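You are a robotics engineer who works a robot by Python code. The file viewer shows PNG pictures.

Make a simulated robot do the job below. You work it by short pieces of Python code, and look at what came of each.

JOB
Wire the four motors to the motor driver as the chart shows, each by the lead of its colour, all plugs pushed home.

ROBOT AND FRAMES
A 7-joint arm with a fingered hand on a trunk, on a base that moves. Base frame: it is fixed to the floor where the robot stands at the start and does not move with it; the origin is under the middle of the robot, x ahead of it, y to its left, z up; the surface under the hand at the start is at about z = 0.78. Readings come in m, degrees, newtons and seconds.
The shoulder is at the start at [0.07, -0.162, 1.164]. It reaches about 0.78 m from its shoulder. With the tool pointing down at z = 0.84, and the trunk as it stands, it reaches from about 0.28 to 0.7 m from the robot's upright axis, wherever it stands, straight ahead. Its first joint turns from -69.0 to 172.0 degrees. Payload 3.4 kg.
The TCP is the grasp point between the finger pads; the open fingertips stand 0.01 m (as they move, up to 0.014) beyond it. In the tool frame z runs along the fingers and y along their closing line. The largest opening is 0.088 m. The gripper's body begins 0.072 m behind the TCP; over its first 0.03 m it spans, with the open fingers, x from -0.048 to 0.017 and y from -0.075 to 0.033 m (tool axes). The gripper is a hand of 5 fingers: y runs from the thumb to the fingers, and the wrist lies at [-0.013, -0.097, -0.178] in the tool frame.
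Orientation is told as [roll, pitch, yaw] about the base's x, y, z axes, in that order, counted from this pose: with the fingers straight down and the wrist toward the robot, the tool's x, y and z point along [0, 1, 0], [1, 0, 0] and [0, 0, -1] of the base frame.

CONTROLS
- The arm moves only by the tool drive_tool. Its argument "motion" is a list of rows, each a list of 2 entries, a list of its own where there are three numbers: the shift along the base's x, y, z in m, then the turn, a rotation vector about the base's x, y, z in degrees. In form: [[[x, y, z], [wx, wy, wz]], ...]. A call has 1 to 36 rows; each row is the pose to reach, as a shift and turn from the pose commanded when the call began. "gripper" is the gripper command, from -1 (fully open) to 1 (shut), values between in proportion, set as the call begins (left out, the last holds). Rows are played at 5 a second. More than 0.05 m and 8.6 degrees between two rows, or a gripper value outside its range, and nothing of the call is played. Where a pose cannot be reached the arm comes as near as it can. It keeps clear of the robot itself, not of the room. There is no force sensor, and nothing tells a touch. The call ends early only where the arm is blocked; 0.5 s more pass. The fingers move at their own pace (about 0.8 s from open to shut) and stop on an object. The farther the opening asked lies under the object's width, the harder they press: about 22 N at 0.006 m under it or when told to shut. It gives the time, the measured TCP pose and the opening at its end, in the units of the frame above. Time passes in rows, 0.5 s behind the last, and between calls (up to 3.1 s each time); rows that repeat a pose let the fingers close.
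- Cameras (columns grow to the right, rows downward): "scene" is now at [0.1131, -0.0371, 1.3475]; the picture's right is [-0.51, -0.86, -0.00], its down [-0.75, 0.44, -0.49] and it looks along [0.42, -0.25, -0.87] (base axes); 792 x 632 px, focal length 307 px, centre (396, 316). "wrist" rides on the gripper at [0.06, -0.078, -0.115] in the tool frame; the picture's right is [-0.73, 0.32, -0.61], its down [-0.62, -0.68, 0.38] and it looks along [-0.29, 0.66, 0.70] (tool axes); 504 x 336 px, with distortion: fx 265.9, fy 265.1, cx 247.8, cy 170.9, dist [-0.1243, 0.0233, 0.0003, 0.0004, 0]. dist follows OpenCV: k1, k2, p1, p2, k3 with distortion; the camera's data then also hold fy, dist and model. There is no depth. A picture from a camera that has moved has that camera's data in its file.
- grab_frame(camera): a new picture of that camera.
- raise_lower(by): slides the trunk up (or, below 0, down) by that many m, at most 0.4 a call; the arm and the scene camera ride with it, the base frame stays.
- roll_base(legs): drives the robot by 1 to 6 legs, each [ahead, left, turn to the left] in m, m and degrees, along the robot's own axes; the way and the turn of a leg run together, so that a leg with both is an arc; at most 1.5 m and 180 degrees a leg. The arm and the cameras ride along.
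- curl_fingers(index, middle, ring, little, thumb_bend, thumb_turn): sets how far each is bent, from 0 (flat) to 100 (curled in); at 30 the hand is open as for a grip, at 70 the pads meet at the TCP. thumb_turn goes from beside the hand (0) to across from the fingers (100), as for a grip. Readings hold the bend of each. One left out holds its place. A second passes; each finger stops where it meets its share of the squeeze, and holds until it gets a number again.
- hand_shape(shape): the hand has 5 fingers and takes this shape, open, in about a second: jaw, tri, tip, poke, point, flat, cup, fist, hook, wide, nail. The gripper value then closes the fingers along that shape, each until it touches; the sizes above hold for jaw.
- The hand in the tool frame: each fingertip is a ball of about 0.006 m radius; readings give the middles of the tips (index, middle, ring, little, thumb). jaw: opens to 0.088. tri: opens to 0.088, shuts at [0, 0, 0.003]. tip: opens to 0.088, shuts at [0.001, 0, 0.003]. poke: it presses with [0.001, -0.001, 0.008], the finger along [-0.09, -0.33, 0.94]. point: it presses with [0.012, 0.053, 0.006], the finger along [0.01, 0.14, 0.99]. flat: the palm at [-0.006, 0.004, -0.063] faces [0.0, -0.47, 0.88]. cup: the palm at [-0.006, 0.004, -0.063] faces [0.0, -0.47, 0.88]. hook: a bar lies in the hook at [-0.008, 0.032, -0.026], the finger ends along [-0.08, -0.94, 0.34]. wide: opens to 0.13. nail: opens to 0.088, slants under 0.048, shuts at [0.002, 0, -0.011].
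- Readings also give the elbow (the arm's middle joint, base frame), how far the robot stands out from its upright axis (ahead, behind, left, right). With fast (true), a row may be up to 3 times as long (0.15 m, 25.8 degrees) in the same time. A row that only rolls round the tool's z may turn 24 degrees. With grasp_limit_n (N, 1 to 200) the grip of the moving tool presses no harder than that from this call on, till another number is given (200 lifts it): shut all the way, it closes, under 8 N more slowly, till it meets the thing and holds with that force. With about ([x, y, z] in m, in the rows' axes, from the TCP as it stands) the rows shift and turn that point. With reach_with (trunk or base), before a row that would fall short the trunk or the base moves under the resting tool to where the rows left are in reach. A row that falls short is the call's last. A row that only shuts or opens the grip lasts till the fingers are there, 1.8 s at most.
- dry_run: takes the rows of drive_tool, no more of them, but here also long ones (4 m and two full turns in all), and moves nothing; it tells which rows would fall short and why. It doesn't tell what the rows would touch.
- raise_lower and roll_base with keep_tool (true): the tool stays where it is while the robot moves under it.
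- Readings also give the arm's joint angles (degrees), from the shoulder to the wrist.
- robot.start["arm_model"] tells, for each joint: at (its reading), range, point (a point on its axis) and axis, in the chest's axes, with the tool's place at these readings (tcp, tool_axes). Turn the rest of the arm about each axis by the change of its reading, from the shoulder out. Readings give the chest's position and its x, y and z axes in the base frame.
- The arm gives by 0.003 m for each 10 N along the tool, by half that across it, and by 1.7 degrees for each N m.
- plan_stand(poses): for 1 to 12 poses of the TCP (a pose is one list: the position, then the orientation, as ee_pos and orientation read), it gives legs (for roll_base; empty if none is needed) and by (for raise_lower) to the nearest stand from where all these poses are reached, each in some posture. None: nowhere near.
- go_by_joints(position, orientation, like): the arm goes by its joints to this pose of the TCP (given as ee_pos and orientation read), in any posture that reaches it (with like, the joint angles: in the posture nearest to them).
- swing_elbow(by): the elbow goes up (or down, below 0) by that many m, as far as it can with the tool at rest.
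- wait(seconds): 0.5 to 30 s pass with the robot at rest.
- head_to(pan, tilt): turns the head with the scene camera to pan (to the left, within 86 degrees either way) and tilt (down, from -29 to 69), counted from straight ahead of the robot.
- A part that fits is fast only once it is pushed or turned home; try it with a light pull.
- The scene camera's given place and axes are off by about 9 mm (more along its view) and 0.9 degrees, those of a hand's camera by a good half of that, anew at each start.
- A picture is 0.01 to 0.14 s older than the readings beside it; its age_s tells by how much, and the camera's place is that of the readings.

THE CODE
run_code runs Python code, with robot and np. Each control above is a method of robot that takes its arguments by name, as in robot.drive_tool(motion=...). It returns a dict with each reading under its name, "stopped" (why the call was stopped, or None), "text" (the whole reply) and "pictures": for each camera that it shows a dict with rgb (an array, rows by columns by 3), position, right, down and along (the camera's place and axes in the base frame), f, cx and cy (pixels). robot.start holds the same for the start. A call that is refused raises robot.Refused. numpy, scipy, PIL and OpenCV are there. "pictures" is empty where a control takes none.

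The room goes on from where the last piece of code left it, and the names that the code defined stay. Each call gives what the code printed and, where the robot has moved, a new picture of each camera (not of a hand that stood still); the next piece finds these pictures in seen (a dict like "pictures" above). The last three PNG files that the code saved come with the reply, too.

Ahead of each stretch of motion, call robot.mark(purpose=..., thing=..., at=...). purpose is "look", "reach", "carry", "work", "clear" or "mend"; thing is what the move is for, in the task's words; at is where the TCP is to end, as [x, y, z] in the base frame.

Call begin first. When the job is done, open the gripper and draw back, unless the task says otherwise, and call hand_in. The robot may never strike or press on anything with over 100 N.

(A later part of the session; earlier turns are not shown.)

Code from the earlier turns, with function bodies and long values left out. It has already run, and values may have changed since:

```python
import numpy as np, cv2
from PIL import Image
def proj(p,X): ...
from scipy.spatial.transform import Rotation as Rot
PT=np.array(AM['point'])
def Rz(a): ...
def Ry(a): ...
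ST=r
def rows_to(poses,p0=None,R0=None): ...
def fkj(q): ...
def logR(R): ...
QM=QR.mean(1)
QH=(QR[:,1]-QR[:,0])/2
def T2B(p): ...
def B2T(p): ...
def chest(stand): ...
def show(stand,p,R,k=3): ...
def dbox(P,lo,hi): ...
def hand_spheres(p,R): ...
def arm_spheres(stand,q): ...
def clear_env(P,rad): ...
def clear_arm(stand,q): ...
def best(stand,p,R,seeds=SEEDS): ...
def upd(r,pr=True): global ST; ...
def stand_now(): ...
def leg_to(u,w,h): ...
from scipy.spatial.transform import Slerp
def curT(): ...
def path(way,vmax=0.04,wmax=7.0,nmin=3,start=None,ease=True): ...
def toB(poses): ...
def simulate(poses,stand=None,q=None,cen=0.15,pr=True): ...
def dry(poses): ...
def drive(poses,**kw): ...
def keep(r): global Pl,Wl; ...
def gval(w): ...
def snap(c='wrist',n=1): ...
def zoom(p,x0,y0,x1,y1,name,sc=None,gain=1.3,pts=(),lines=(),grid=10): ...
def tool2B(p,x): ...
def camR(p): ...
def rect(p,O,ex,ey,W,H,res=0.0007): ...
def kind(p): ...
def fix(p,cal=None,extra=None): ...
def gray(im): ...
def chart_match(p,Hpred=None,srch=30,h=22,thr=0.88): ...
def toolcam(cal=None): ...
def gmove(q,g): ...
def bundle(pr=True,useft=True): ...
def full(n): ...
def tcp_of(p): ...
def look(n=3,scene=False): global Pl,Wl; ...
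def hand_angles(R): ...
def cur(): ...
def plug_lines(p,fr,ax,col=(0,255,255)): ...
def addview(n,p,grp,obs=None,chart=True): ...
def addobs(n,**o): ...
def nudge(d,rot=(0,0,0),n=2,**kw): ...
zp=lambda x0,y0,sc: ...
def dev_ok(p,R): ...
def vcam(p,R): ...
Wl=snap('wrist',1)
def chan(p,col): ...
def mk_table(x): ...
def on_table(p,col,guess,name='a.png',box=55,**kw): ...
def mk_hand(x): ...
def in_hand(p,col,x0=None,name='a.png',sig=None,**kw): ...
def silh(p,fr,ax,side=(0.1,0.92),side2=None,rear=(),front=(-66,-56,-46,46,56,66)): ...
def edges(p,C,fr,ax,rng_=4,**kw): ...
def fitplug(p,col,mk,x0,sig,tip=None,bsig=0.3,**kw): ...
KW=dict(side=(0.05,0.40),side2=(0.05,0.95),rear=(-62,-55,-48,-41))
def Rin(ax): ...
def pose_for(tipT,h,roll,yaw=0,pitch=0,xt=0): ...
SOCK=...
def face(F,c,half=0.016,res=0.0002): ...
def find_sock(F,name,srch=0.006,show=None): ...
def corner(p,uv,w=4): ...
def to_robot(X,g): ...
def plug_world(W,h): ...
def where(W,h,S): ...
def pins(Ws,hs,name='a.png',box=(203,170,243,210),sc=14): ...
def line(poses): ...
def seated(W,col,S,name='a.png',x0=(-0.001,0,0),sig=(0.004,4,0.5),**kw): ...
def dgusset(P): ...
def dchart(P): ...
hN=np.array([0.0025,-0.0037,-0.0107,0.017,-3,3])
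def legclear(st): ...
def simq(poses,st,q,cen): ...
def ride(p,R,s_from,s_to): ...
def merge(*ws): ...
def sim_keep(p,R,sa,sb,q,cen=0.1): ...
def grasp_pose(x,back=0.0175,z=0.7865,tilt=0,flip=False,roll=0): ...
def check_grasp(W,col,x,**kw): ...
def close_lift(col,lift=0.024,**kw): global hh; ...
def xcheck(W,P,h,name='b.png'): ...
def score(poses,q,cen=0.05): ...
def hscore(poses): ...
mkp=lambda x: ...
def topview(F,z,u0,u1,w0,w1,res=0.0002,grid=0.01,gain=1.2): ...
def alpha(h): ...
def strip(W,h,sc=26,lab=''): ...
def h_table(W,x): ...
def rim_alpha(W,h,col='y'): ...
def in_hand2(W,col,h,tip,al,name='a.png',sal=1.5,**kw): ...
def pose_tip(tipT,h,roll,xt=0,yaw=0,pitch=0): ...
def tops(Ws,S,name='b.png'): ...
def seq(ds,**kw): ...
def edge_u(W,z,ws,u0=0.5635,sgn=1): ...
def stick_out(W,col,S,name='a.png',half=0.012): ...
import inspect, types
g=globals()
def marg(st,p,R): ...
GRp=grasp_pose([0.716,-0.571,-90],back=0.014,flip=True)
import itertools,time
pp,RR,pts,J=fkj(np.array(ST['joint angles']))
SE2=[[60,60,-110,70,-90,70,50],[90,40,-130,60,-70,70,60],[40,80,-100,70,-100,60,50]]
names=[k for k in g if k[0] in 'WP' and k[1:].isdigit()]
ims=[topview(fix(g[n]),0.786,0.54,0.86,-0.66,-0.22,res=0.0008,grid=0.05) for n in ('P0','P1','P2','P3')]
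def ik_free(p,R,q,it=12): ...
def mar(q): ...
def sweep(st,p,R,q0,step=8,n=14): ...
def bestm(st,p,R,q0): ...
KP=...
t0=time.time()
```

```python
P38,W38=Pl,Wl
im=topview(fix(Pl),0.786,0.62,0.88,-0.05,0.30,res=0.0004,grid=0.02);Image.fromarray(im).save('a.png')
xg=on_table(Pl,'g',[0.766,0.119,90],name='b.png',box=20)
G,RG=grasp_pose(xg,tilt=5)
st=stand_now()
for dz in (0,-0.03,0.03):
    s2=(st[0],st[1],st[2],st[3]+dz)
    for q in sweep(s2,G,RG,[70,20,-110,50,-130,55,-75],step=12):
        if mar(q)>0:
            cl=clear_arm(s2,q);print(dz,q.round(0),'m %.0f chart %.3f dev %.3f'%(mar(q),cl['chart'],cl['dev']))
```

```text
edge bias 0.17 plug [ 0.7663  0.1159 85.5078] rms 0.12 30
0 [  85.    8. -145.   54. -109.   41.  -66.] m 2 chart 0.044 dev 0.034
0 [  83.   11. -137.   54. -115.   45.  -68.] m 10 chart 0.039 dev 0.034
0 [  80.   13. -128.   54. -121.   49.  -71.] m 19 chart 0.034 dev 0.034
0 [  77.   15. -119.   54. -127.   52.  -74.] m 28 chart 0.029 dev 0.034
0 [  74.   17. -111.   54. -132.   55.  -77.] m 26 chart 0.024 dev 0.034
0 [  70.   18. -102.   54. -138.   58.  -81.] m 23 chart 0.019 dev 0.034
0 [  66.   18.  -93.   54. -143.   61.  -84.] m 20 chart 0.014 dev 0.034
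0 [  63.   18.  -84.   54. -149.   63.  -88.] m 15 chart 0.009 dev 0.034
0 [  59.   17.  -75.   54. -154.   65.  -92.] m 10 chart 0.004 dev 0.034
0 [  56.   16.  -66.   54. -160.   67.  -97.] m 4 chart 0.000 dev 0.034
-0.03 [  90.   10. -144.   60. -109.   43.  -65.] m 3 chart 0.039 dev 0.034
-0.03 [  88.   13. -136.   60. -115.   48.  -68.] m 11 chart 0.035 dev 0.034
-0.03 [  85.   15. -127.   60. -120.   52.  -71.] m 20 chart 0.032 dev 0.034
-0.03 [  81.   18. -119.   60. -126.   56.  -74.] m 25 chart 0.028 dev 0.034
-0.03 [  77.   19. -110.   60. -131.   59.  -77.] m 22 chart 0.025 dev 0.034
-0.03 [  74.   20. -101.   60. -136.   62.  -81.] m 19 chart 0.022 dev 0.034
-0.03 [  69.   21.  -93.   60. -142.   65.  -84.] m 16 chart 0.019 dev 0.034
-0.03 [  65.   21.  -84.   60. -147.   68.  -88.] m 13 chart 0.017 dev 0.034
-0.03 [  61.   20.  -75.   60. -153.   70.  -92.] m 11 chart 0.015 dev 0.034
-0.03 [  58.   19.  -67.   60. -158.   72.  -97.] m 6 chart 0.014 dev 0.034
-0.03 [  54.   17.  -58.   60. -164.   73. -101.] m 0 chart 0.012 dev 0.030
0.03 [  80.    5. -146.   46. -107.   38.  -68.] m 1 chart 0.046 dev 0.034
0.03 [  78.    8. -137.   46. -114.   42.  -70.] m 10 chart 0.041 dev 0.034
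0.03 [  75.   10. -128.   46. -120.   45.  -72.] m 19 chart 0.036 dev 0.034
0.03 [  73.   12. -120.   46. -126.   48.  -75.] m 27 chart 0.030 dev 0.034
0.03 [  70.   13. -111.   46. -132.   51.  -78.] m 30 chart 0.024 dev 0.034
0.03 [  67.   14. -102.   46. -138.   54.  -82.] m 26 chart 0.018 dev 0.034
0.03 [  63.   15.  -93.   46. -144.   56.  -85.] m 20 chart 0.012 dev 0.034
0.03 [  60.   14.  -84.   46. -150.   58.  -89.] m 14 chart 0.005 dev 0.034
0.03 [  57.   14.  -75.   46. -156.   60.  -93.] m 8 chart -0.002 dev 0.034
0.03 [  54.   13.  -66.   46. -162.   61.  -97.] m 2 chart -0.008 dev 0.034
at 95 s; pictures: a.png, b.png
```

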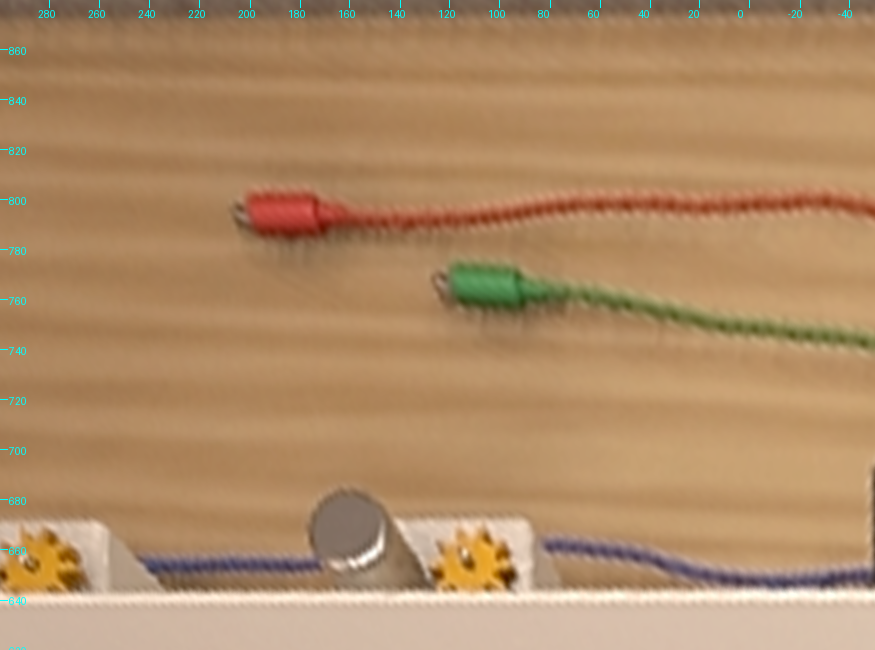

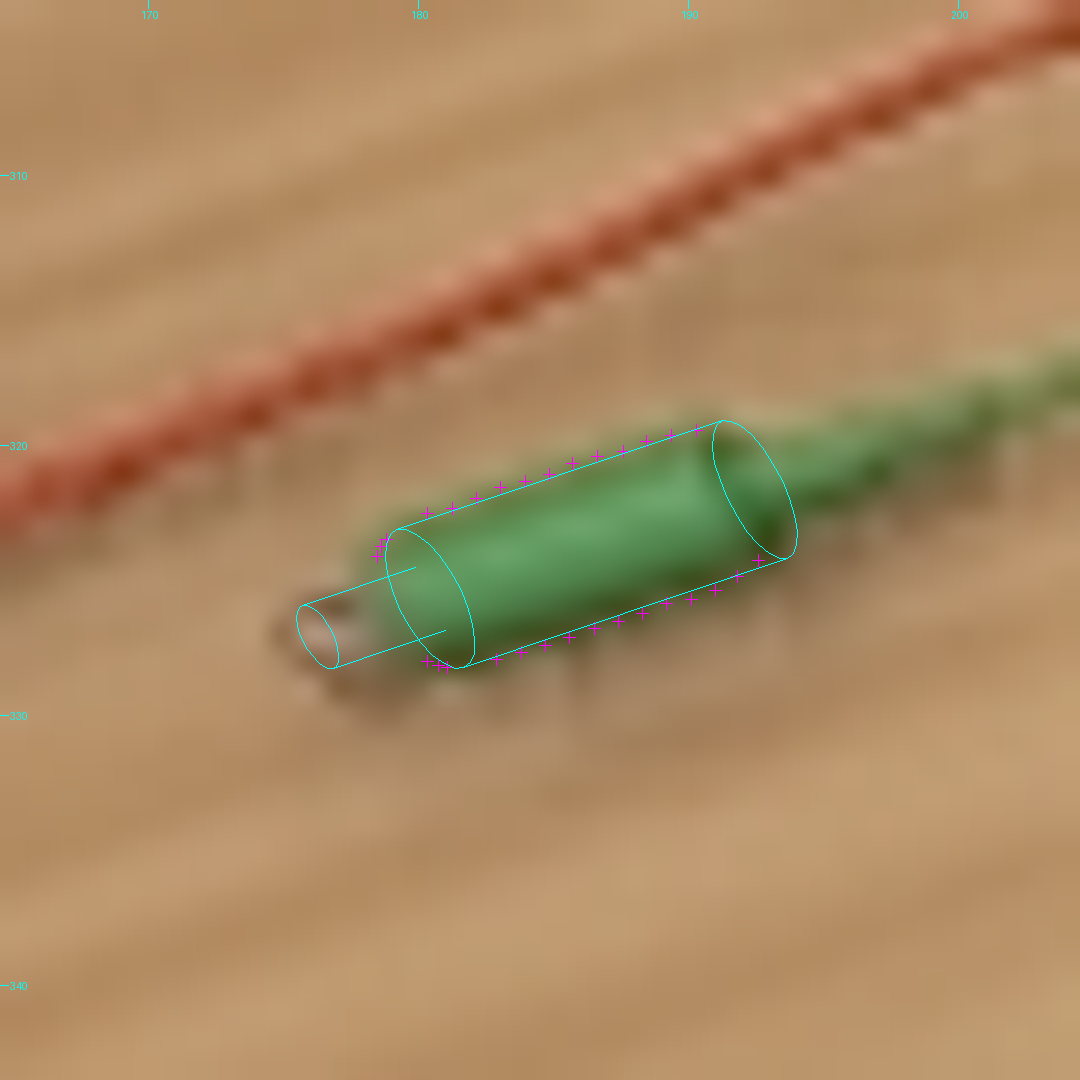

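```python
pre=G+np.array([0.0,-0.005,0.045])
p0,R0=curT()
Rm=Slerp([0,1],Rot.from_matrix([R0,RG]))
way=[(np.array([0.60,-0.115,0.925]),Rm(0.25).as_matrix()),(np.array([0.72,-0.02,0.90]),Rm(0.75).as_matrix()),(pre,RG)]
ps=path(way,vmax=0.045,wmax=8)
for c in (0.0,0.03,0.15):
    q,*_=simulate(ps,cen=c);simulate(path([(G,RG)],start=(pre,RG)),q=q,cen=c)
dry(ps+[(G,RG)]);
```

```text
sim n 16 err 0.0000 marg 3 {'a_chart': 0.049, 'a_table': 0.166, 'a_wall': 0.183, 'a_dev': 0.071, 'a_self': 0.056, 'h_chart': 0.086, 'h_table': 0.043, 'h_wall': 0.093, 'h_dev': 0.016} q [  76.   22. -103.   64. -135.   64.  -80.]
sim n 4 err 0.0000 marg 18 {'a_chart': 0.02, 'a_table': 0.121, 'a_wall': 0.183, 'a_dev': 0.034, 'a_self': 0.047, 'h_chart': 0.164, 'h_table': -0.002, 'h_wall': 0.093, 'h_dev': 0.044} q [  71.   17. -104.   54. -136.   58.  -80.]
sim n 16 err 0.0000 marg 3 {'a_chart': 0.055, 'a_table': 0.166, 'a_wall': 0.183, 'a_dev': 0.071, 'a_self': 0.056, 'h_chart': 0.086, 'h_table': 0.043, 'h_wall': 0.093, 'h_dev': 0.016} q [  80.   21. -111.   64. -130.   61.  -76.]
sim n 4 err 0.0000 marg 21 {'a_chart': 0.025, 'a_table': 0.121, 'a_wall': 0.183, 'a_dev': 0.034, 'a_self': 0.047, 'h_chart': 0.164, 'h_table': -0.002, 'h_wall': 0.093, 'h_dev': 0.044} q [  74.   16. -112.   54. -131.   55.  -77.]
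sim n 16 err 0.0000 marg 3 {'a_chart': 0.057, 'a_table': 0.166, 'a_wall': 0.183, 'a_dev': 0.071, 'a_self': 0.055, 'h_chart': 0.086, 'h_table': 0.043, 'h_wall': 0.093, 'h_dev': 0.016} q [  81.   21. -113.   64. -129.   60.  -75.]
sim n 4 err 0.0000 marg 22 {'a_chart': 0.025, 'a_table': 0.121, 'a_wall': 0.183, 'a_dev': 0.034, 'a_self': 0.047, 'h_chart': 0.164, 'h_table': -0.002, 'h_wall': 0.093, 'h_dev': 0.044} q [  74.   16. -112.   54. -131.   55.  -77.]
dry: every row is in reach
at 95 s; pictures: scene, wrist
```

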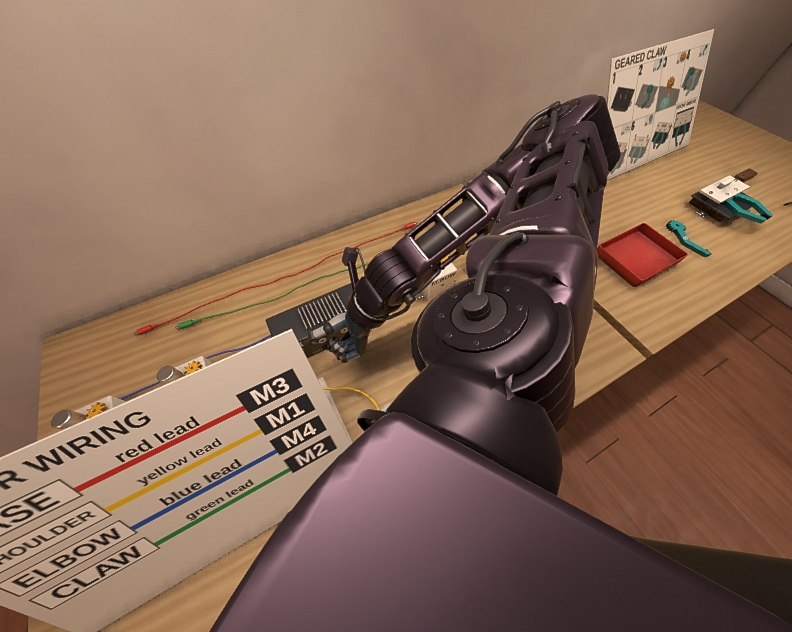

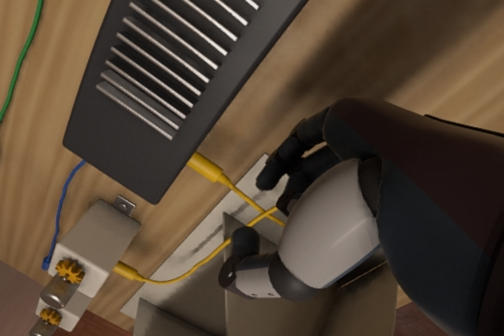

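```python
way=[(np.array([0.585,-0.118,0.935]),Rm(0.22).as_matrix()),(np.array([0.72,-0.02,0.905]),Rm(0.75).as_matrix()),(pre,RG)]
ps=path(way,vmax=0.045,wmax=8);simulate(ps,cen=0.03)
robot.mark(purpose='reach',thing='green lead, left plug',at=T2B(G).tolist())
drive(ps,gripper=gval(0.024),grasp_limit_n=5)
look(3,True);W39,P39=Wl,Pl
xg=on_table(W39,'g',xg)
```

```text
sim n 16 err 0.0000 marg 2 {'a_chart': 0.055, 'a_table': 0.166, 'a_wall': 0.183, 'a_dev': 0.071, 'a_self': 0.056, 'h_chart': 0.084, 'h_table': 0.043, 'h_wall': 0.093, 'h_dev': 0.019} q [  80.   21. -111.   64. -130.   61.  -76.]
t 98.8 stop None T [0.7666 0.0933 0.82  ] ori [4.9, -0.1, 3.0] w 0.0254 q [78.0, 22.6, -107.1, 65.1, -133.0, 62.3, -77.3] elbT [ 0.587 -0.153  1.105] base [0.1615, -0.1149, 40.3] chest 1.174
tcpT [0.7657 0.0909 0.8202] hand [-4.36  0.07  4.89]
edge bias 0.19 plug [ 0.7661  0.117  85.9019] rms 0.05 30
at 99 s; pictures: scene, wrist, a.png
```

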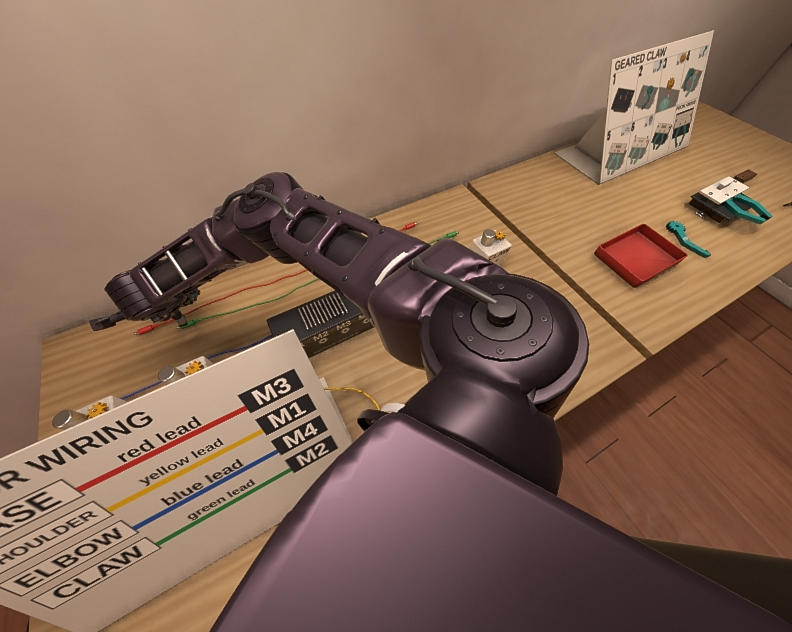

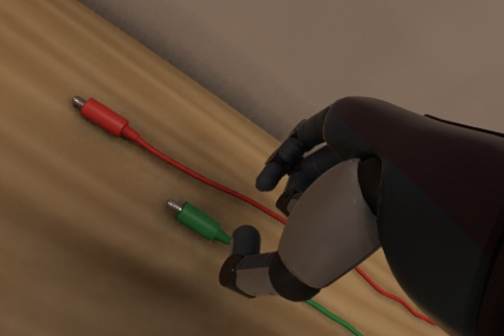

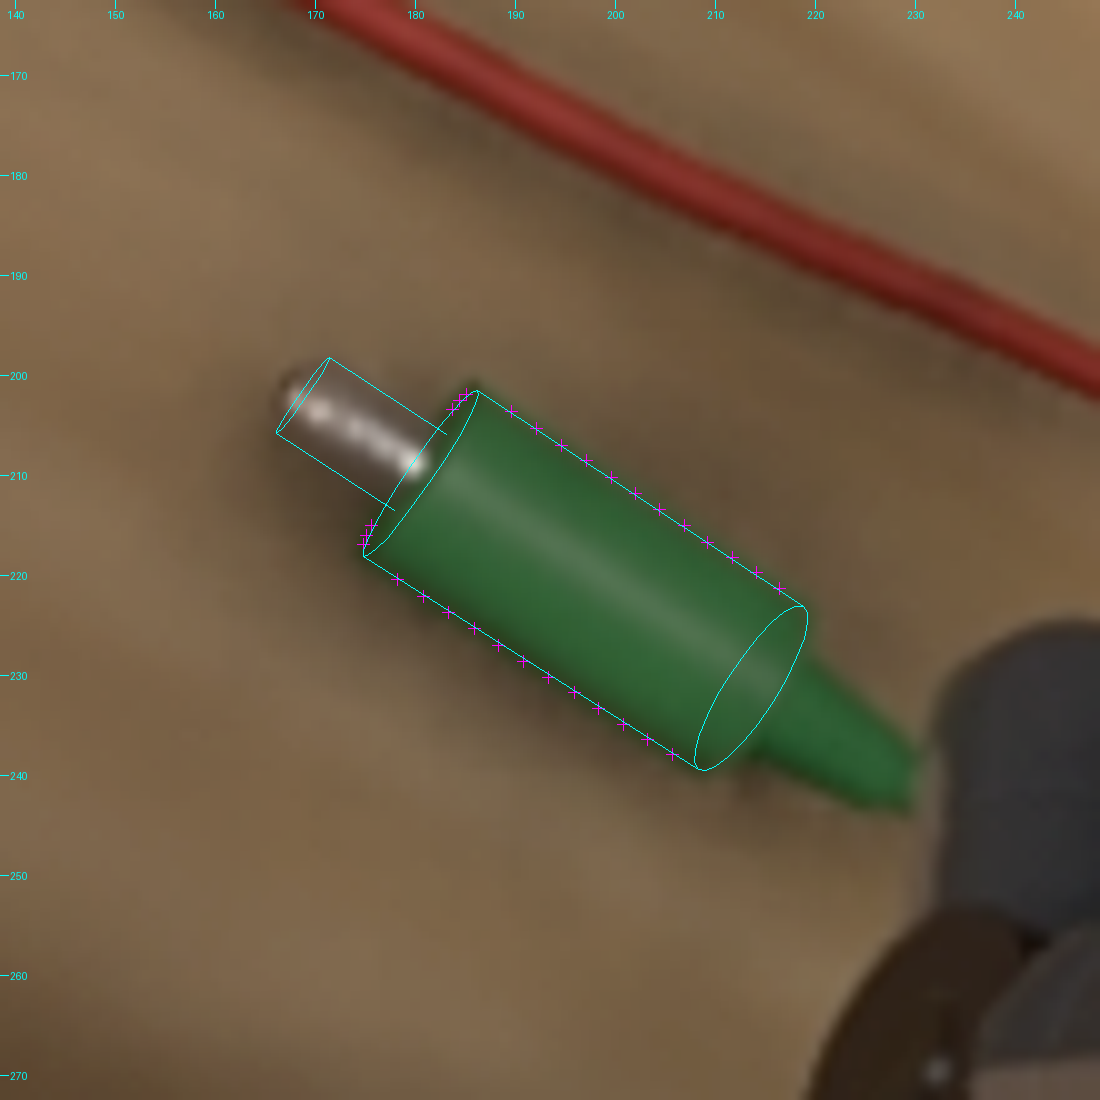

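```python
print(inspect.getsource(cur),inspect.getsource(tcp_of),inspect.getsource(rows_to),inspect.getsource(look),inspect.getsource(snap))
xrL=on_table(W39,'r',[0.794,0.199,90],name='b.png')
G,RG=grasp_pose(xg,tilt=3)
ps=path([(G,RG)],vmax=0.025);simulate(ps,cen=0.02)
drive(ps)
look(3);W40=Wl
check_grasp(W40,'g',xg,side=(0.05,0.4),side2=(0.05,0.95))
```

```text
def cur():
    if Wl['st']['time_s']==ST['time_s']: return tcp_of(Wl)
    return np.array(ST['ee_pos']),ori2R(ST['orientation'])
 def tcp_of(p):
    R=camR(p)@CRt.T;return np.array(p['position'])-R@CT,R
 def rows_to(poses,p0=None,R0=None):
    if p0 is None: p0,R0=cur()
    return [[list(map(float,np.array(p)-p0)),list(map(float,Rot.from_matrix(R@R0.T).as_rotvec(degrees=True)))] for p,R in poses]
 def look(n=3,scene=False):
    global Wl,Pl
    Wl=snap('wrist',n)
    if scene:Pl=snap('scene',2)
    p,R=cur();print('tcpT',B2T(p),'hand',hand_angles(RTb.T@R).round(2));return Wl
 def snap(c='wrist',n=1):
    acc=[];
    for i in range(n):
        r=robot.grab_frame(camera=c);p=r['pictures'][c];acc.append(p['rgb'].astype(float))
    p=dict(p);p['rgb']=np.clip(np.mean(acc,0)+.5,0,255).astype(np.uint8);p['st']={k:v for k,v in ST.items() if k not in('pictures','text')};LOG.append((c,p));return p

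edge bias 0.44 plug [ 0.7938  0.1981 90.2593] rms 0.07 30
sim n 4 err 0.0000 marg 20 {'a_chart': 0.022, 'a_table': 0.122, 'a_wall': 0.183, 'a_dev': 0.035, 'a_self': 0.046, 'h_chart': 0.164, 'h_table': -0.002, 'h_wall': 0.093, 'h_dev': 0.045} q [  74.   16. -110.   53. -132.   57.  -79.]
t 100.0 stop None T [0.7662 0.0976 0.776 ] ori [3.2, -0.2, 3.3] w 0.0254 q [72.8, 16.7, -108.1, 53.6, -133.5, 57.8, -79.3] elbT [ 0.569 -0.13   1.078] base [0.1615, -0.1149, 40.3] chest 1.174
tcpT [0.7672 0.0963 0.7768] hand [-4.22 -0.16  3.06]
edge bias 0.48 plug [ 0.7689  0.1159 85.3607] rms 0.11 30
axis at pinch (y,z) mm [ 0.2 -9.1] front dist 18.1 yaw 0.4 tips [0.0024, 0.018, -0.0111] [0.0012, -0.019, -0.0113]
at 100 s; pictures: scene, wrist, b.png, a.png
```

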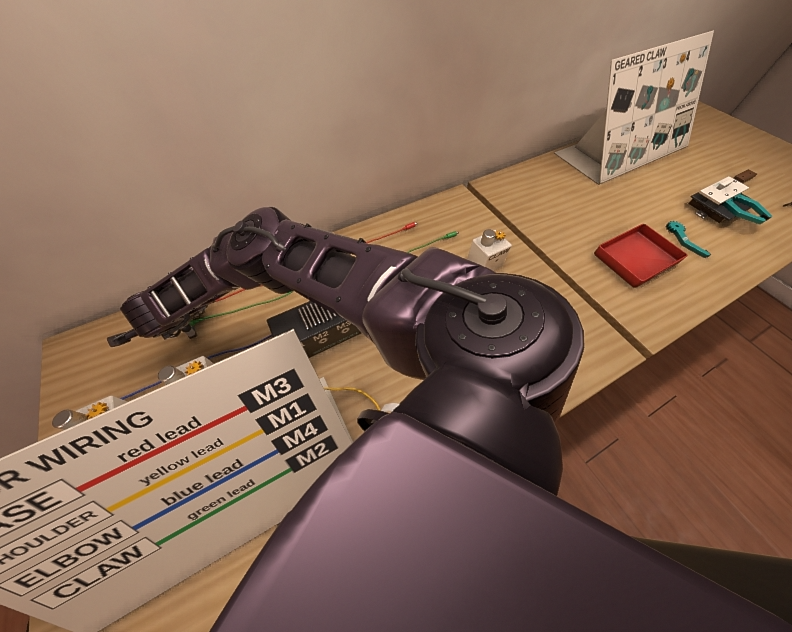

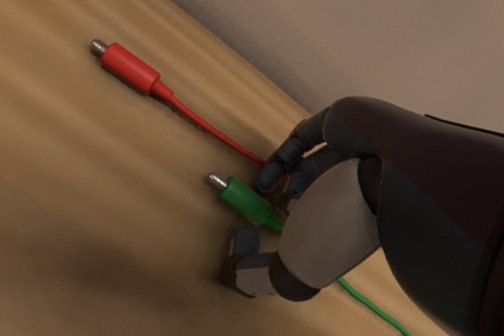

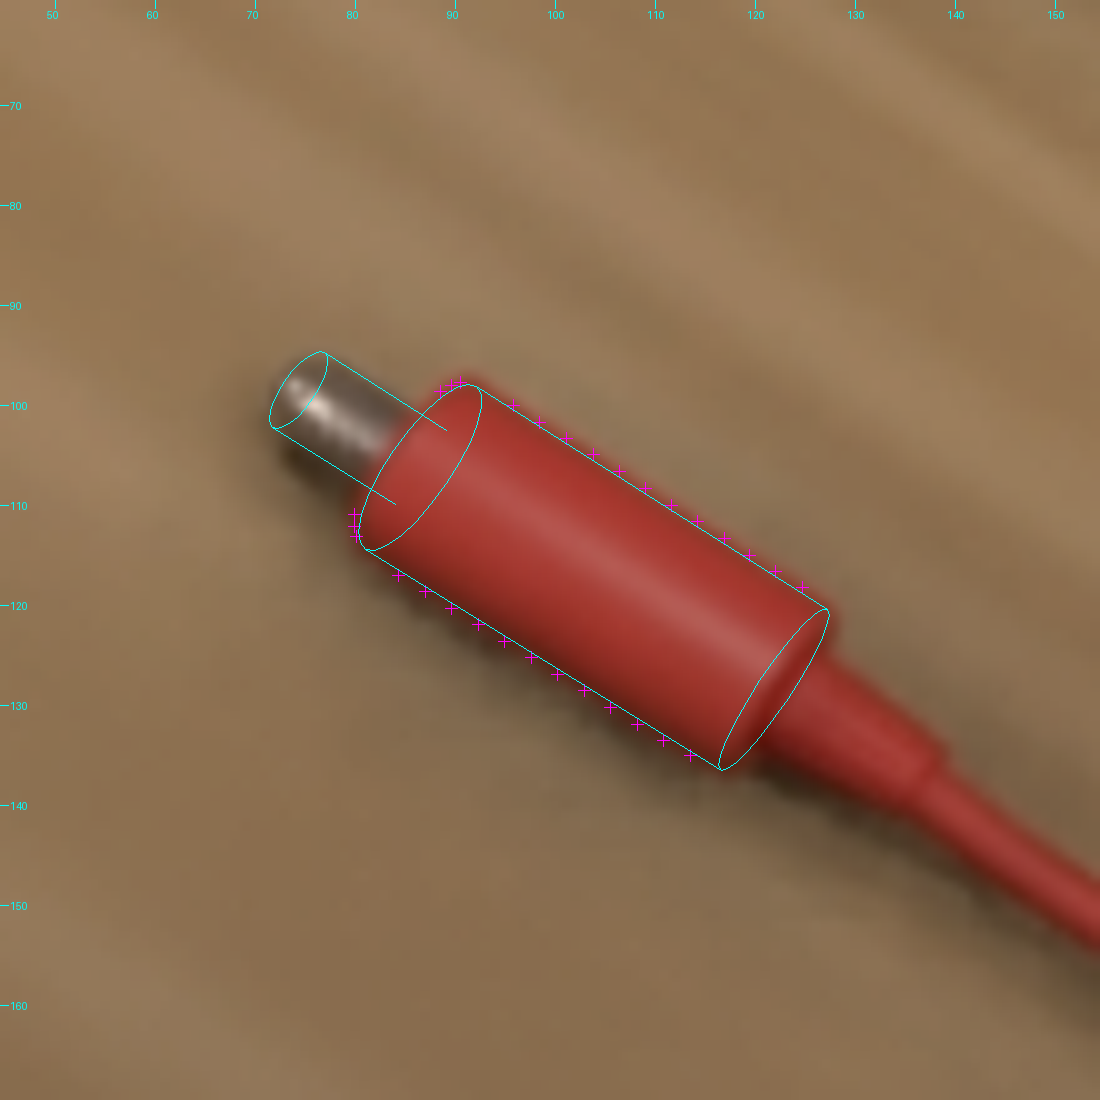

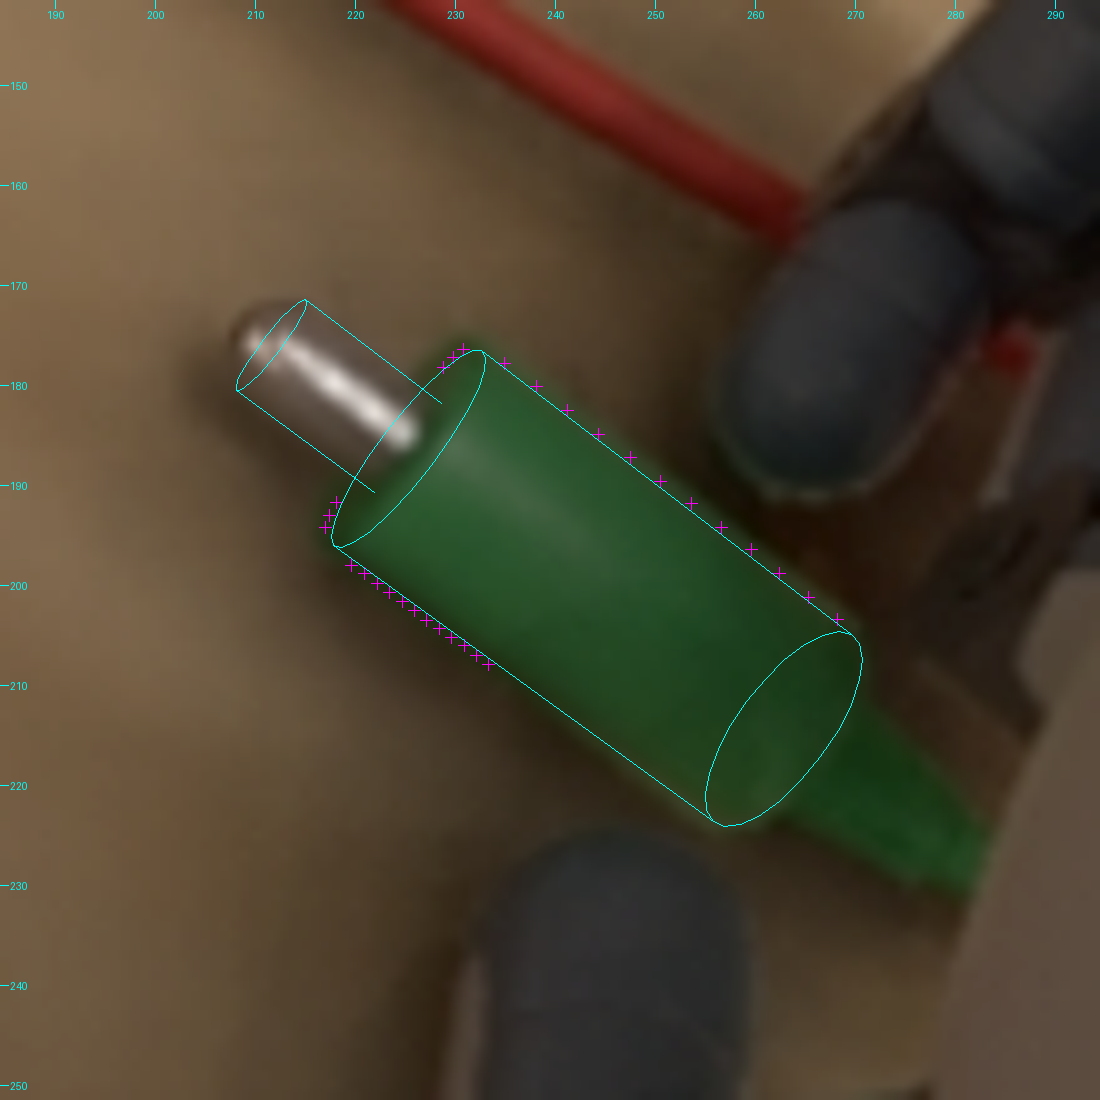

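```python
r=nudge([0,0,-0.0008],n=1,gripper=1.0,grasp_limit_n=5);print(r['fingertips'][0],r['fingertips'][4])
robot.mark(purpose='carry',thing='green lead, left plug to M2',at=T2B([0.545,-0.14,0.82]).tolist())
r=nudge([0,0,0.024],n=3);look(4);W41=Wl
hg=in_hand(W41,'g',**KW)
```

```text
t 101.6 stop None T [0.7668 0.0994 0.7764] ori [3.2, -0.3, 3.1] w 0.0086 q [72.7, 16.6, -108.1, 53.2, -133.6, 57.7, -79.3] elbT [ 0.571 -0.127  1.077] base [0.1615, -0.1149, 40.3] chest 1.174
[0.0031, 0.0079, -0.0112] [0.0022, -0.0127, -0.012]
t 102.6 stop None T [0.766  0.0986 0.7982] ori [3.2, -0.3, 3.2] w 0.0074 q [75.6, 18.9, -107.8, 58.7, -132.9, 60.8, -78.9] elbT [ 0.579 -0.136  1.092] base [0.1615, -0.1149, 40.3] chest 1.174
tcpT [0.7662 0.0979 0.7988] hand [-4.21 -0.26  3.18]
edge bias 0.12 hand [  2.   -2.2 -10.2  18.9] [-8.2  6.5] mid [  2.   -3.3 -10.4] rms 0.14 tip [ 29.   -6.1 -13.3]
at 103 s; pictures: scene, wrist, a.png
```

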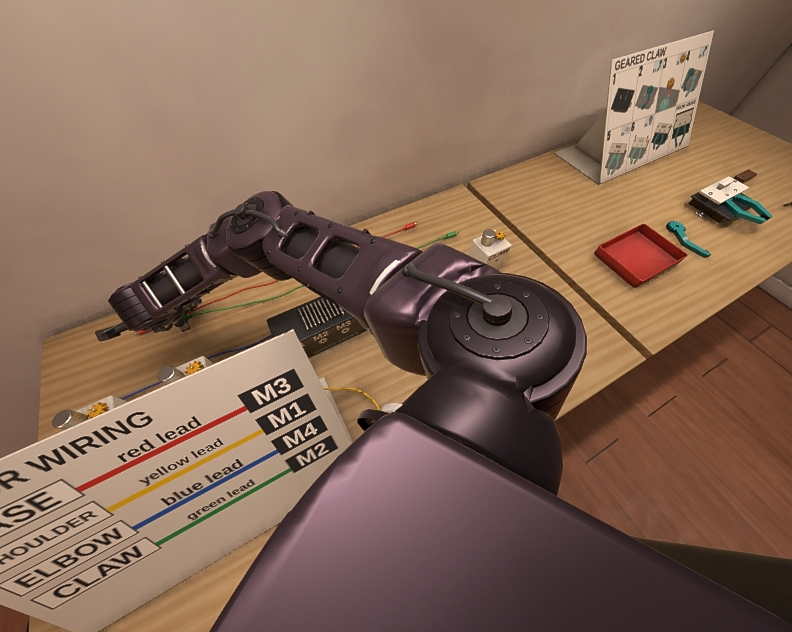

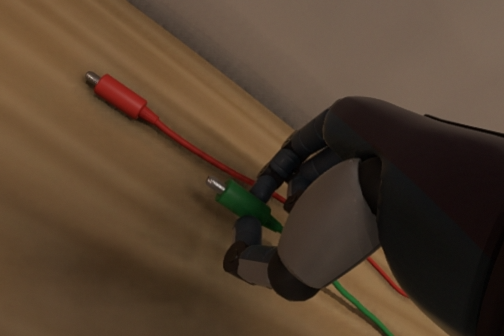

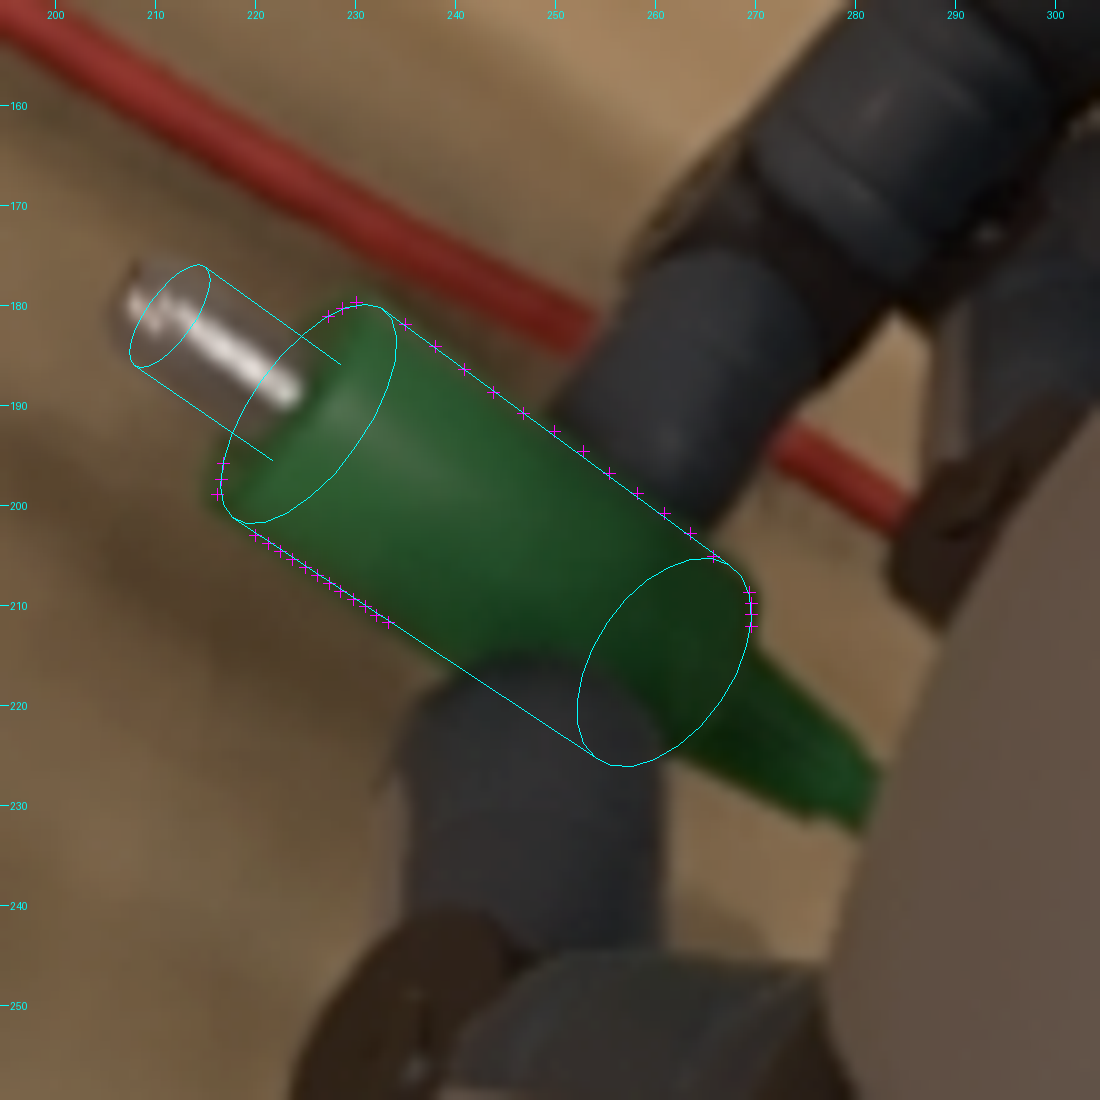

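```python
import scipy.sparse as sp
from scipy.linalg import cho_factor,cho_solve
GEO=dict(RB=0.006,LB=0.026,RP=0.0027,LP=0.0102,R1=0.0036,R2=0.0026,LR=0.012,RC=0.0016,sl=0.7,sc=1.1)
def rays_of(F,U,V):
    if F.get('dist') is not None and np.any(F['dist']):
        K=np.array([[F['f'],0,F['cx']],[0,F.get('fy',F['f']),F['cy']],[0,0,1]])
        xy=cv2.undistortPoints(np.stack([U.ravel(),V.ravel()],-1)[:,None].astype(np.float64),K,np.array(F['dist'],float))[:,0]
    else: xy=np.stack([(U.ravel()-F['cx'])/F['f'],(V.ravel()-F['cy'])/F['f']],-1)
    d=xy[:,:1]*F['right']+xy[:,1:]*F['down']+F['along'];return d/np.linalg.norm(d,axis=1)[:,None]
tc=toolcam();print(proj(tc,tc['position']+0.14*rays_of(tc,np.array([230.]),np.array([200.]))[0]),proj(fix(P39),fix(P39)['position']+0.5*rays_of(fix(P39),np.array([230.]),np.array([200.]))[0]))
def cast(o,D,fr,ax,G_):
    v=o-fr;m=v-ax*(v@ax);m/=np.linalg.norm(m);n=np.cross(ax,m);B=np.array([ax,n,m]);O=B@v;d=D@B.T
    N=len(d);T=np.full(N,9.);part=np.zeros(N,int)
    def put(t,ok,k):
        ok=ok&(t<T)&(t>0);T[ok]=t[ok];part[ok]=k
    def cone(s0,s1,r0,r1,k):
        kk=(r1-r0)/(s1-s0);ro=r0+kk*(O[0]-s0);a=d[:,1]**2+d[:,2]**2-(kk*d[:,0])**2;b=O[1]*d[:,1]+O[2]*d[:,2]-ro*kk*d[:,0];c=O[1]**2+O[2]**2-ro*ro
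        q=b*b-a*c;t=(-b-np.sqrt(np.maximum(q,0)))/a;s=O[0]+t*d[:,0];put(t,(q>0)&(s>=s0)&(s<=s1),k)
    def disc(s,r,k):
        t=(s-O[0])/(d[:,0]+1e-12);put(t,(O[1]+t*d[:,1])**2+(O[2]+t*d[:,2])**2<r*r,k)
    L=G_['LB'];cone(-L,0,G_['RB'],G_['RB'],1);disc(0,G_['RB'],2);disc(-L,G_['RB'],3)
    sp_=G_['LP']-G_['RP'];cone(0,sp_,G_['RP'],G_['RP'],4)
    Oc=O-[sp_,0,0];b=d@Oc;q=b*b-(Oc@Oc-G_['RP']**2);put(-b-np.sqrt(np.maximum(q,0)),q>0,4)
    cone(-L-G_['LR'],-L,G_['R2'],G_['R1'],5);disc(-L-G_['LR'],G_['R2'],5);cone(-L-G_['LR']-0.008,-L-G_['LR'],G_['RC'],G_['RC'],6)
    X=O+T[:,None]*d;return part,X
def bil(a,b,na,nb):
    a=np.clip(a,0,1-1e-9)*(na-1);b=np.clip(b,0,1-1e-9)*(nb-1);i=a.astype(int);j=b.astype(int);fa=a-i;fb=b-j
    return np.stack([i*nb+j,i*nb+j+1,(i+1)*nb+j,(i+1)*nb+j+1],1),np.stack([(1-fa)*(1-fb),(1-fa)*fb,fa*(1-fb),fa*fb],1)
def lap(na,nb):
    d=lambda n:sp.diags([-1.,1.],[0,1],(n-1,n));return sp.vstack([sp.kron(d(na),sp.eye(nb)),sp.kron(sp.eye(na),d(nb))])
class Fit:
    def __init__(s,F,rgb,fr,ax,mask=None,ss=4,cell=5,pad=5,coarse=False):
        s.F=F;s.ss=ss
        e=proj(F,np.array([fr+0.012*ax,fr-0.042*ax]));rad=0.0065*F['f']/np.linalg.norm(fr-0.013*ax-F['position'])*1.1+pad
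        s.x0,s.y0=np.maximum(np.floor(e.min(0)-rad-3),0).astype(int);s.x1,s.y1=np.minimum(np.ceil(e.max(0)+rad+3),rgb.shape[1::-1]).astype(int)
        U,V=np.meshgrid(np.arange(s.x0,s.x1),np.arange(s.y0,s.y1));dv=e[1]-e[0];ln=np.linalg.norm(dv);dv/=ln
        a=(U-e[0,0])*dv[0]+(V-e[0,1])*dv[1];b=-(U-e[0,0])*dv[1]+(V-e[0,1])*dv[0]
        ok=(np.abs(b)<rad*np.where((a<0.12*ln)|(a>0.8*ln),0.7,1))&(a>-pad)&(a<ln)
        if mask is not None:ok&=mask(U,V)
        s.ok=ok;s.U,s.V=U,V;s.im=rgb[s.y0:s.y1,s.x0:s.x1].astype(float)
        s.M=np.array([[.299,.587,.114],[-.169,-.331,.5],[.5,-.419,-.081]]);s.y=s.im[ok]@s.M.T
        us=(np.arange((s.x1-s.x0)*ss)+.5)/ss-.5+s.x0;vs=(np.arange((s.y1-s.y0)*ss)+.5)/ss-.5+s.y0;Us,Vs=np.meshgrid(us,vs)
        s.sel=np.kron(cv2.dilate(ok.astype(np.uint8),np.ones((7,7),np.uint8)),np.ones((ss,ss)))>0
        s.D=rays_of(F,Us[s.sel],Vs[s.sel]);s.us,s.vs=us,vs
        A=(Us[s.sel]-e[0,0])*dv[0]+(Vs[s.sel]-e[0,1])*dv[1];Bb=-(Us[s.sel]-e[0,0])*dv[1]+(Vs[s.sel]-e[0,1])*dv[0]
        s.shp={0:(int((ln+2*pad)/cell)+2,int(2*rad/cell)+2),1:(9,9),2:(2,2),3:(2,2),4:(3,9),5:(3,4),6:(2,2)}
        if coarse:s.shp.update({1:(3,4),4:(2,2),5:(2,2)})
        s.bg=bil((A+pad)/(ln+2*pad),(Bb+rad)/(2*rad),*s.shp[0]);s.off=np.cumsum([0]+[a_*b_ for a_,b_ in s.shp.values()])
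        L=sp.block_diag([lap(*v) for v in s.shp.values()]);s.Reg=(0.03*L.T@L).toarray()+1e-6*np.eye(s.off[-1]);s.w=np.ones(len(s.y));s.op={}
    def blur(s,sg):
        if sg not in s.op:
            def one(c,p):
                k=np.exp(-0.5*((c[:,None]-p[None])/sg)**2);k[k<0.02]=0;return sp.csr_matrix(k/k.sum(1)[:,None])
            K=sp.kron(one(np.arange(s.y0,s.y1),s.vs),one(np.arange(s.x0,s.x1),s.us)).tocsr()[s.ok.ravel()].tocsc()[:,s.sel.ravel()].tocsr();s.op[sg]=K
        return s.op[sg]
    def res(s,fr,ax,G_=None):
        G_=G_ or GEO;part,X=cast(s.F['position'],s.D,fr,ax,G_);I,Wt=s.bg[0].copy(),s.bg[1].copy();L=G_['LB']
        for k,(s0,s1,r) in {1:(-L,0,G_['RB']),2:(0,0,G_['RB']),3:(0,0,G_['RB']),4:(0,G_['LP'],G_['RP']),5:(-L-G_['LR'],-L,G_['R1']),6:(-L-G_['LR']-.008,-L-G_['LR'],G_['RC'])}.items():
            m=part==k;a=(X[m,0]-s0)/(s1-s0) if s1>s0 else (X[m,2]+r)/(2*r)
            i,w=bil(a,(X[m,1]+r)/(2*r),*s.shp[k]);I[m]=i+s.off[k];Wt[m]=w
        B=sp.csr_matrix((Wt.ravel(),I.ravel(),np.arange(0,I.size+1,4)),shape=(len(I),s.off[-1]));out=[]
        for sg,ch in((G_['sl'],[0]),(G_['sc'],[1,2])):
            A=s.blur(sg)@B;Aw=sp.diags(s.w)@A;c=cho_solve(cho_factor((A.T@Aw).toarray()+s.Reg),Aw.T@s.y[:,ch]);out.append(A@c)
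        s.pred=np.hstack(out);s.r=(s.pred-s.y)*[1,1.6,1.6];return (s.r*np.sqrt(s.w)[:,None]).ravel()
    def reweight(s,c=6):s.w=1/(1+(s.r**2).sum(1)/c**2/3)
    def pic(s,sc=7):
        o=s.im.copy()*0.4;o[s.ok]=s.pred@np.linalg.inv(s.M).T;d=np.zeros_like(o)+90;d[s.ok]=90+3*(o[s.ok]-s.im[s.ok])
        im=np.clip(np.hstack([s.im,o,d]),0,255);im=(255*(im/255)**(1/1.4)).astype(np.uint8);return cv2.resize(im,None,fx=sc,fy=sc,interpolation=cv2.INTER_NEAREST)
def gn(fun,x,step,prior=None,it=7,fits=(),sig=14.):
    x=np.array(x,float);step=np.array(step,float)
    for k in range(it):
        r=fun(x)
        if k>=1:
            for f_ in fits:f_.reweight()
            r=fun(x)
        J=np.stack([(fun(x+step*e)-fun(x-step*e))/2 for e in np.eye(len(x))],1)/sig;rr=r/sig
        if prior is not None:
            J=np.vstack([J,np.stack([(prior(x+step*e)-prior(x-step*e))/2 for e in np.eye(len(x))],1)]);rr=np.r_[rr,prior(x)]
        H=J.T@J+1e-3*np.eye(len(x));dx=-np.linalg.solve(H,J.T@rr);x=x+step*np.clip(dx,-6,6)
        if np.abs(dx).max()<0.08 and k>2:break
    r=fun(x);return x,np.sqrt(np.diag(np.linalg.inv(H)))*step,np.sqrt(np.mean(r**2))
t0=time.time();F=fix(W39);ft=Fit(F,W39['rgb'],*mk_table(xrL));r=ft.res(*mk_table(xrL));print(time.time()-t0,len(r),r.std());t0=time.time();ft.res(*mk_table(xrL));print(time.time()-t0)
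Image.fromarray(ft.pic(5)).save('a.png')
```

```text
[230. 200.] [230. 200.]
1.1086695194244385 7872 1.9074903839896638
0.047211647033691406
at 103 s; pictures: a.png
```

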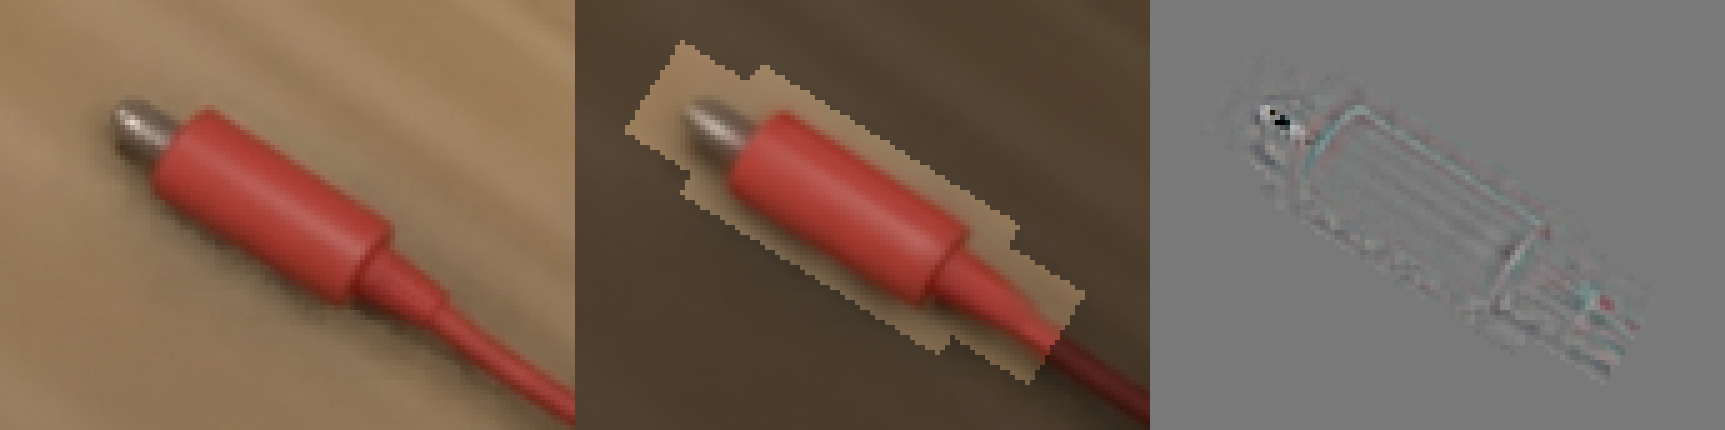

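```python
def hand_mask(W,extra=None):
    ft=np.array(W['st']['fingertips']);tc=toolcam();c=proj(tc,ft[4])
    def m(U,V):
        thumb=(np.hypot(U-c[0],np.minimum(V-c[1],0))<17.0)
        thenar=(U>279+np.maximum(0,240-V)*0.55-2)
        ok=~thumb&~thenar
        return ok if extra is None else ok&extra(U,V)
    return m
def mk5(x):
    ax=Rz(x[3])@Ry(-x[4])@np.array([1.,0,0]);return T2B(x[:3]),T2B(ax)
views=[(W39,xrL),(W40,xrL+[0.002,-0.001,0]),(W39,xg),(W40,np.array([0.7689,0.1159,85.4]))]
fits=[Fit(fix(W),W['rgb'],*mk_table(x),mask=hand_mask(W)) for W,x in views]
keys=['RB','LB','RP','LP','R1','R2','LR']
xs=[x.copy() for _,x in views]
t0=time.time()
for rep in range(3):
    for i,f_ in enumerate(fits):
        xs[i],sd,rms=gn(lambda x:f_.res(*mk_table(x)),xs[i],[2e-4,2e-4,0.6],it=3,fits=[f_])
    def fun(y):
        G_=dict(GEO,**dict(zip(keys,y[:7])));return np.concatenate([f_.res(*mk_table(x+np.r_[y[7]*np.cos(np.radians(x[2])),y[7]*np.sin(np.radians(x[2])),0]),G_) for f_,x in zip(fits,xs)])
    y,sd,rms=gn(fun,[GEO[k] for k in keys]+[0],[1.5e-4]*8,it=3,fits=fits)
    GEO.update(zip(keys,y[:7]));xs=[x+np.r_[y[7]*np.cos(np.radians(x[2])),y[7]*np.sin(np.radians(x[2])),0] for x in xs];print((y*1000).round(2),(sd*1000).round(2),rms,time.time()-t0)
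for sl,sc in((0.5,0.8),(0.5,1.1),(0.7,0.8),(0.7,1.1),(0.9,1.4)):
    print(sl,sc,[np.sqrt(np.mean(f_.res(*mk_table(x),dict(GEO,sl=sl,sc=sc)).reshape(-1,3)**2,0)).round(2) for f_,x in zip(fits,xs)])
print(xs)
ims=[]
for f_,x in zip(fits,xs):f_.res(*mk_table(x));ims.append(f_.pic(4))
wm=max(i.shape[1] for i in ims);Image.fromarray(np.vstack([np.pad(i,((0,0),(0,wm-i.shape[1]),(0,0))) for i in ims])).save('a.png')
```

```text
[ 6.06 25.93  2.52  9.75  3.7   2.45 12.15  0.07] [0.07 0.12 0.16 0.16 0.14 0.19 0.26 0.05] 1.4906616122813305 20.84461522102356
[ 6.28 25.67  2.61  9.38  3.72  2.48 12.41  0.06] [0.06 0.1  0.14 0.15 0.14 0.19 0.25 0.05] 1.4294210217328307 38.85740375518799
[ 6.4  25.74  2.71  8.99  3.71  2.51 12.26  0.04] [0.06 0.1  0.12 0.12 0.15 0.19 0.27 0.05] 1.3806729507184432 56.35656404495239
0.5 0.8 [array([1.97, 0.46, 1.18]), array([2.83, 0.58, 1.75]), array([1.62, 0.37, 0.68]), array([1.69, 0.43, 0.58])]
0.5 1.1 [array([1.97, 0.43, 0.87]), array([2.83, 0.52, 1.56]), array([1.62, 0.36, 0.53]), array([1.69, 0.41, 0.53])]
0.7 0.8 [array([1.94, 0.46, 1.18]), array([2.74, 0.58, 1.75]), array([1.66, 0.37, 0.68]), array([1.69, 0.43, 0.58])]
0.7 1.1 [array([1.94, 0.43, 0.87]), array([2.74, 0.52, 1.56]), array([1.66, 0.36, 0.53]), array([1.69, 0.41, 0.53])]
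0.9 1.4 [array([2.03, 0.44, 0.86]), array([2.74, 0.49, 1.52]), array([1.8 , 0.37, 0.55]), array([1.83, 0.41, 0.54])]
[array([ 0.7939,  0.1984, 89.8536]), array([ 0.795 ,  0.198 , 90.2413]), array([ 0.7663,  0.1173, 85.4867]), array([ 0.7689,  0.1166, 85.2721])]
at 103 s; pictures: a.png
```

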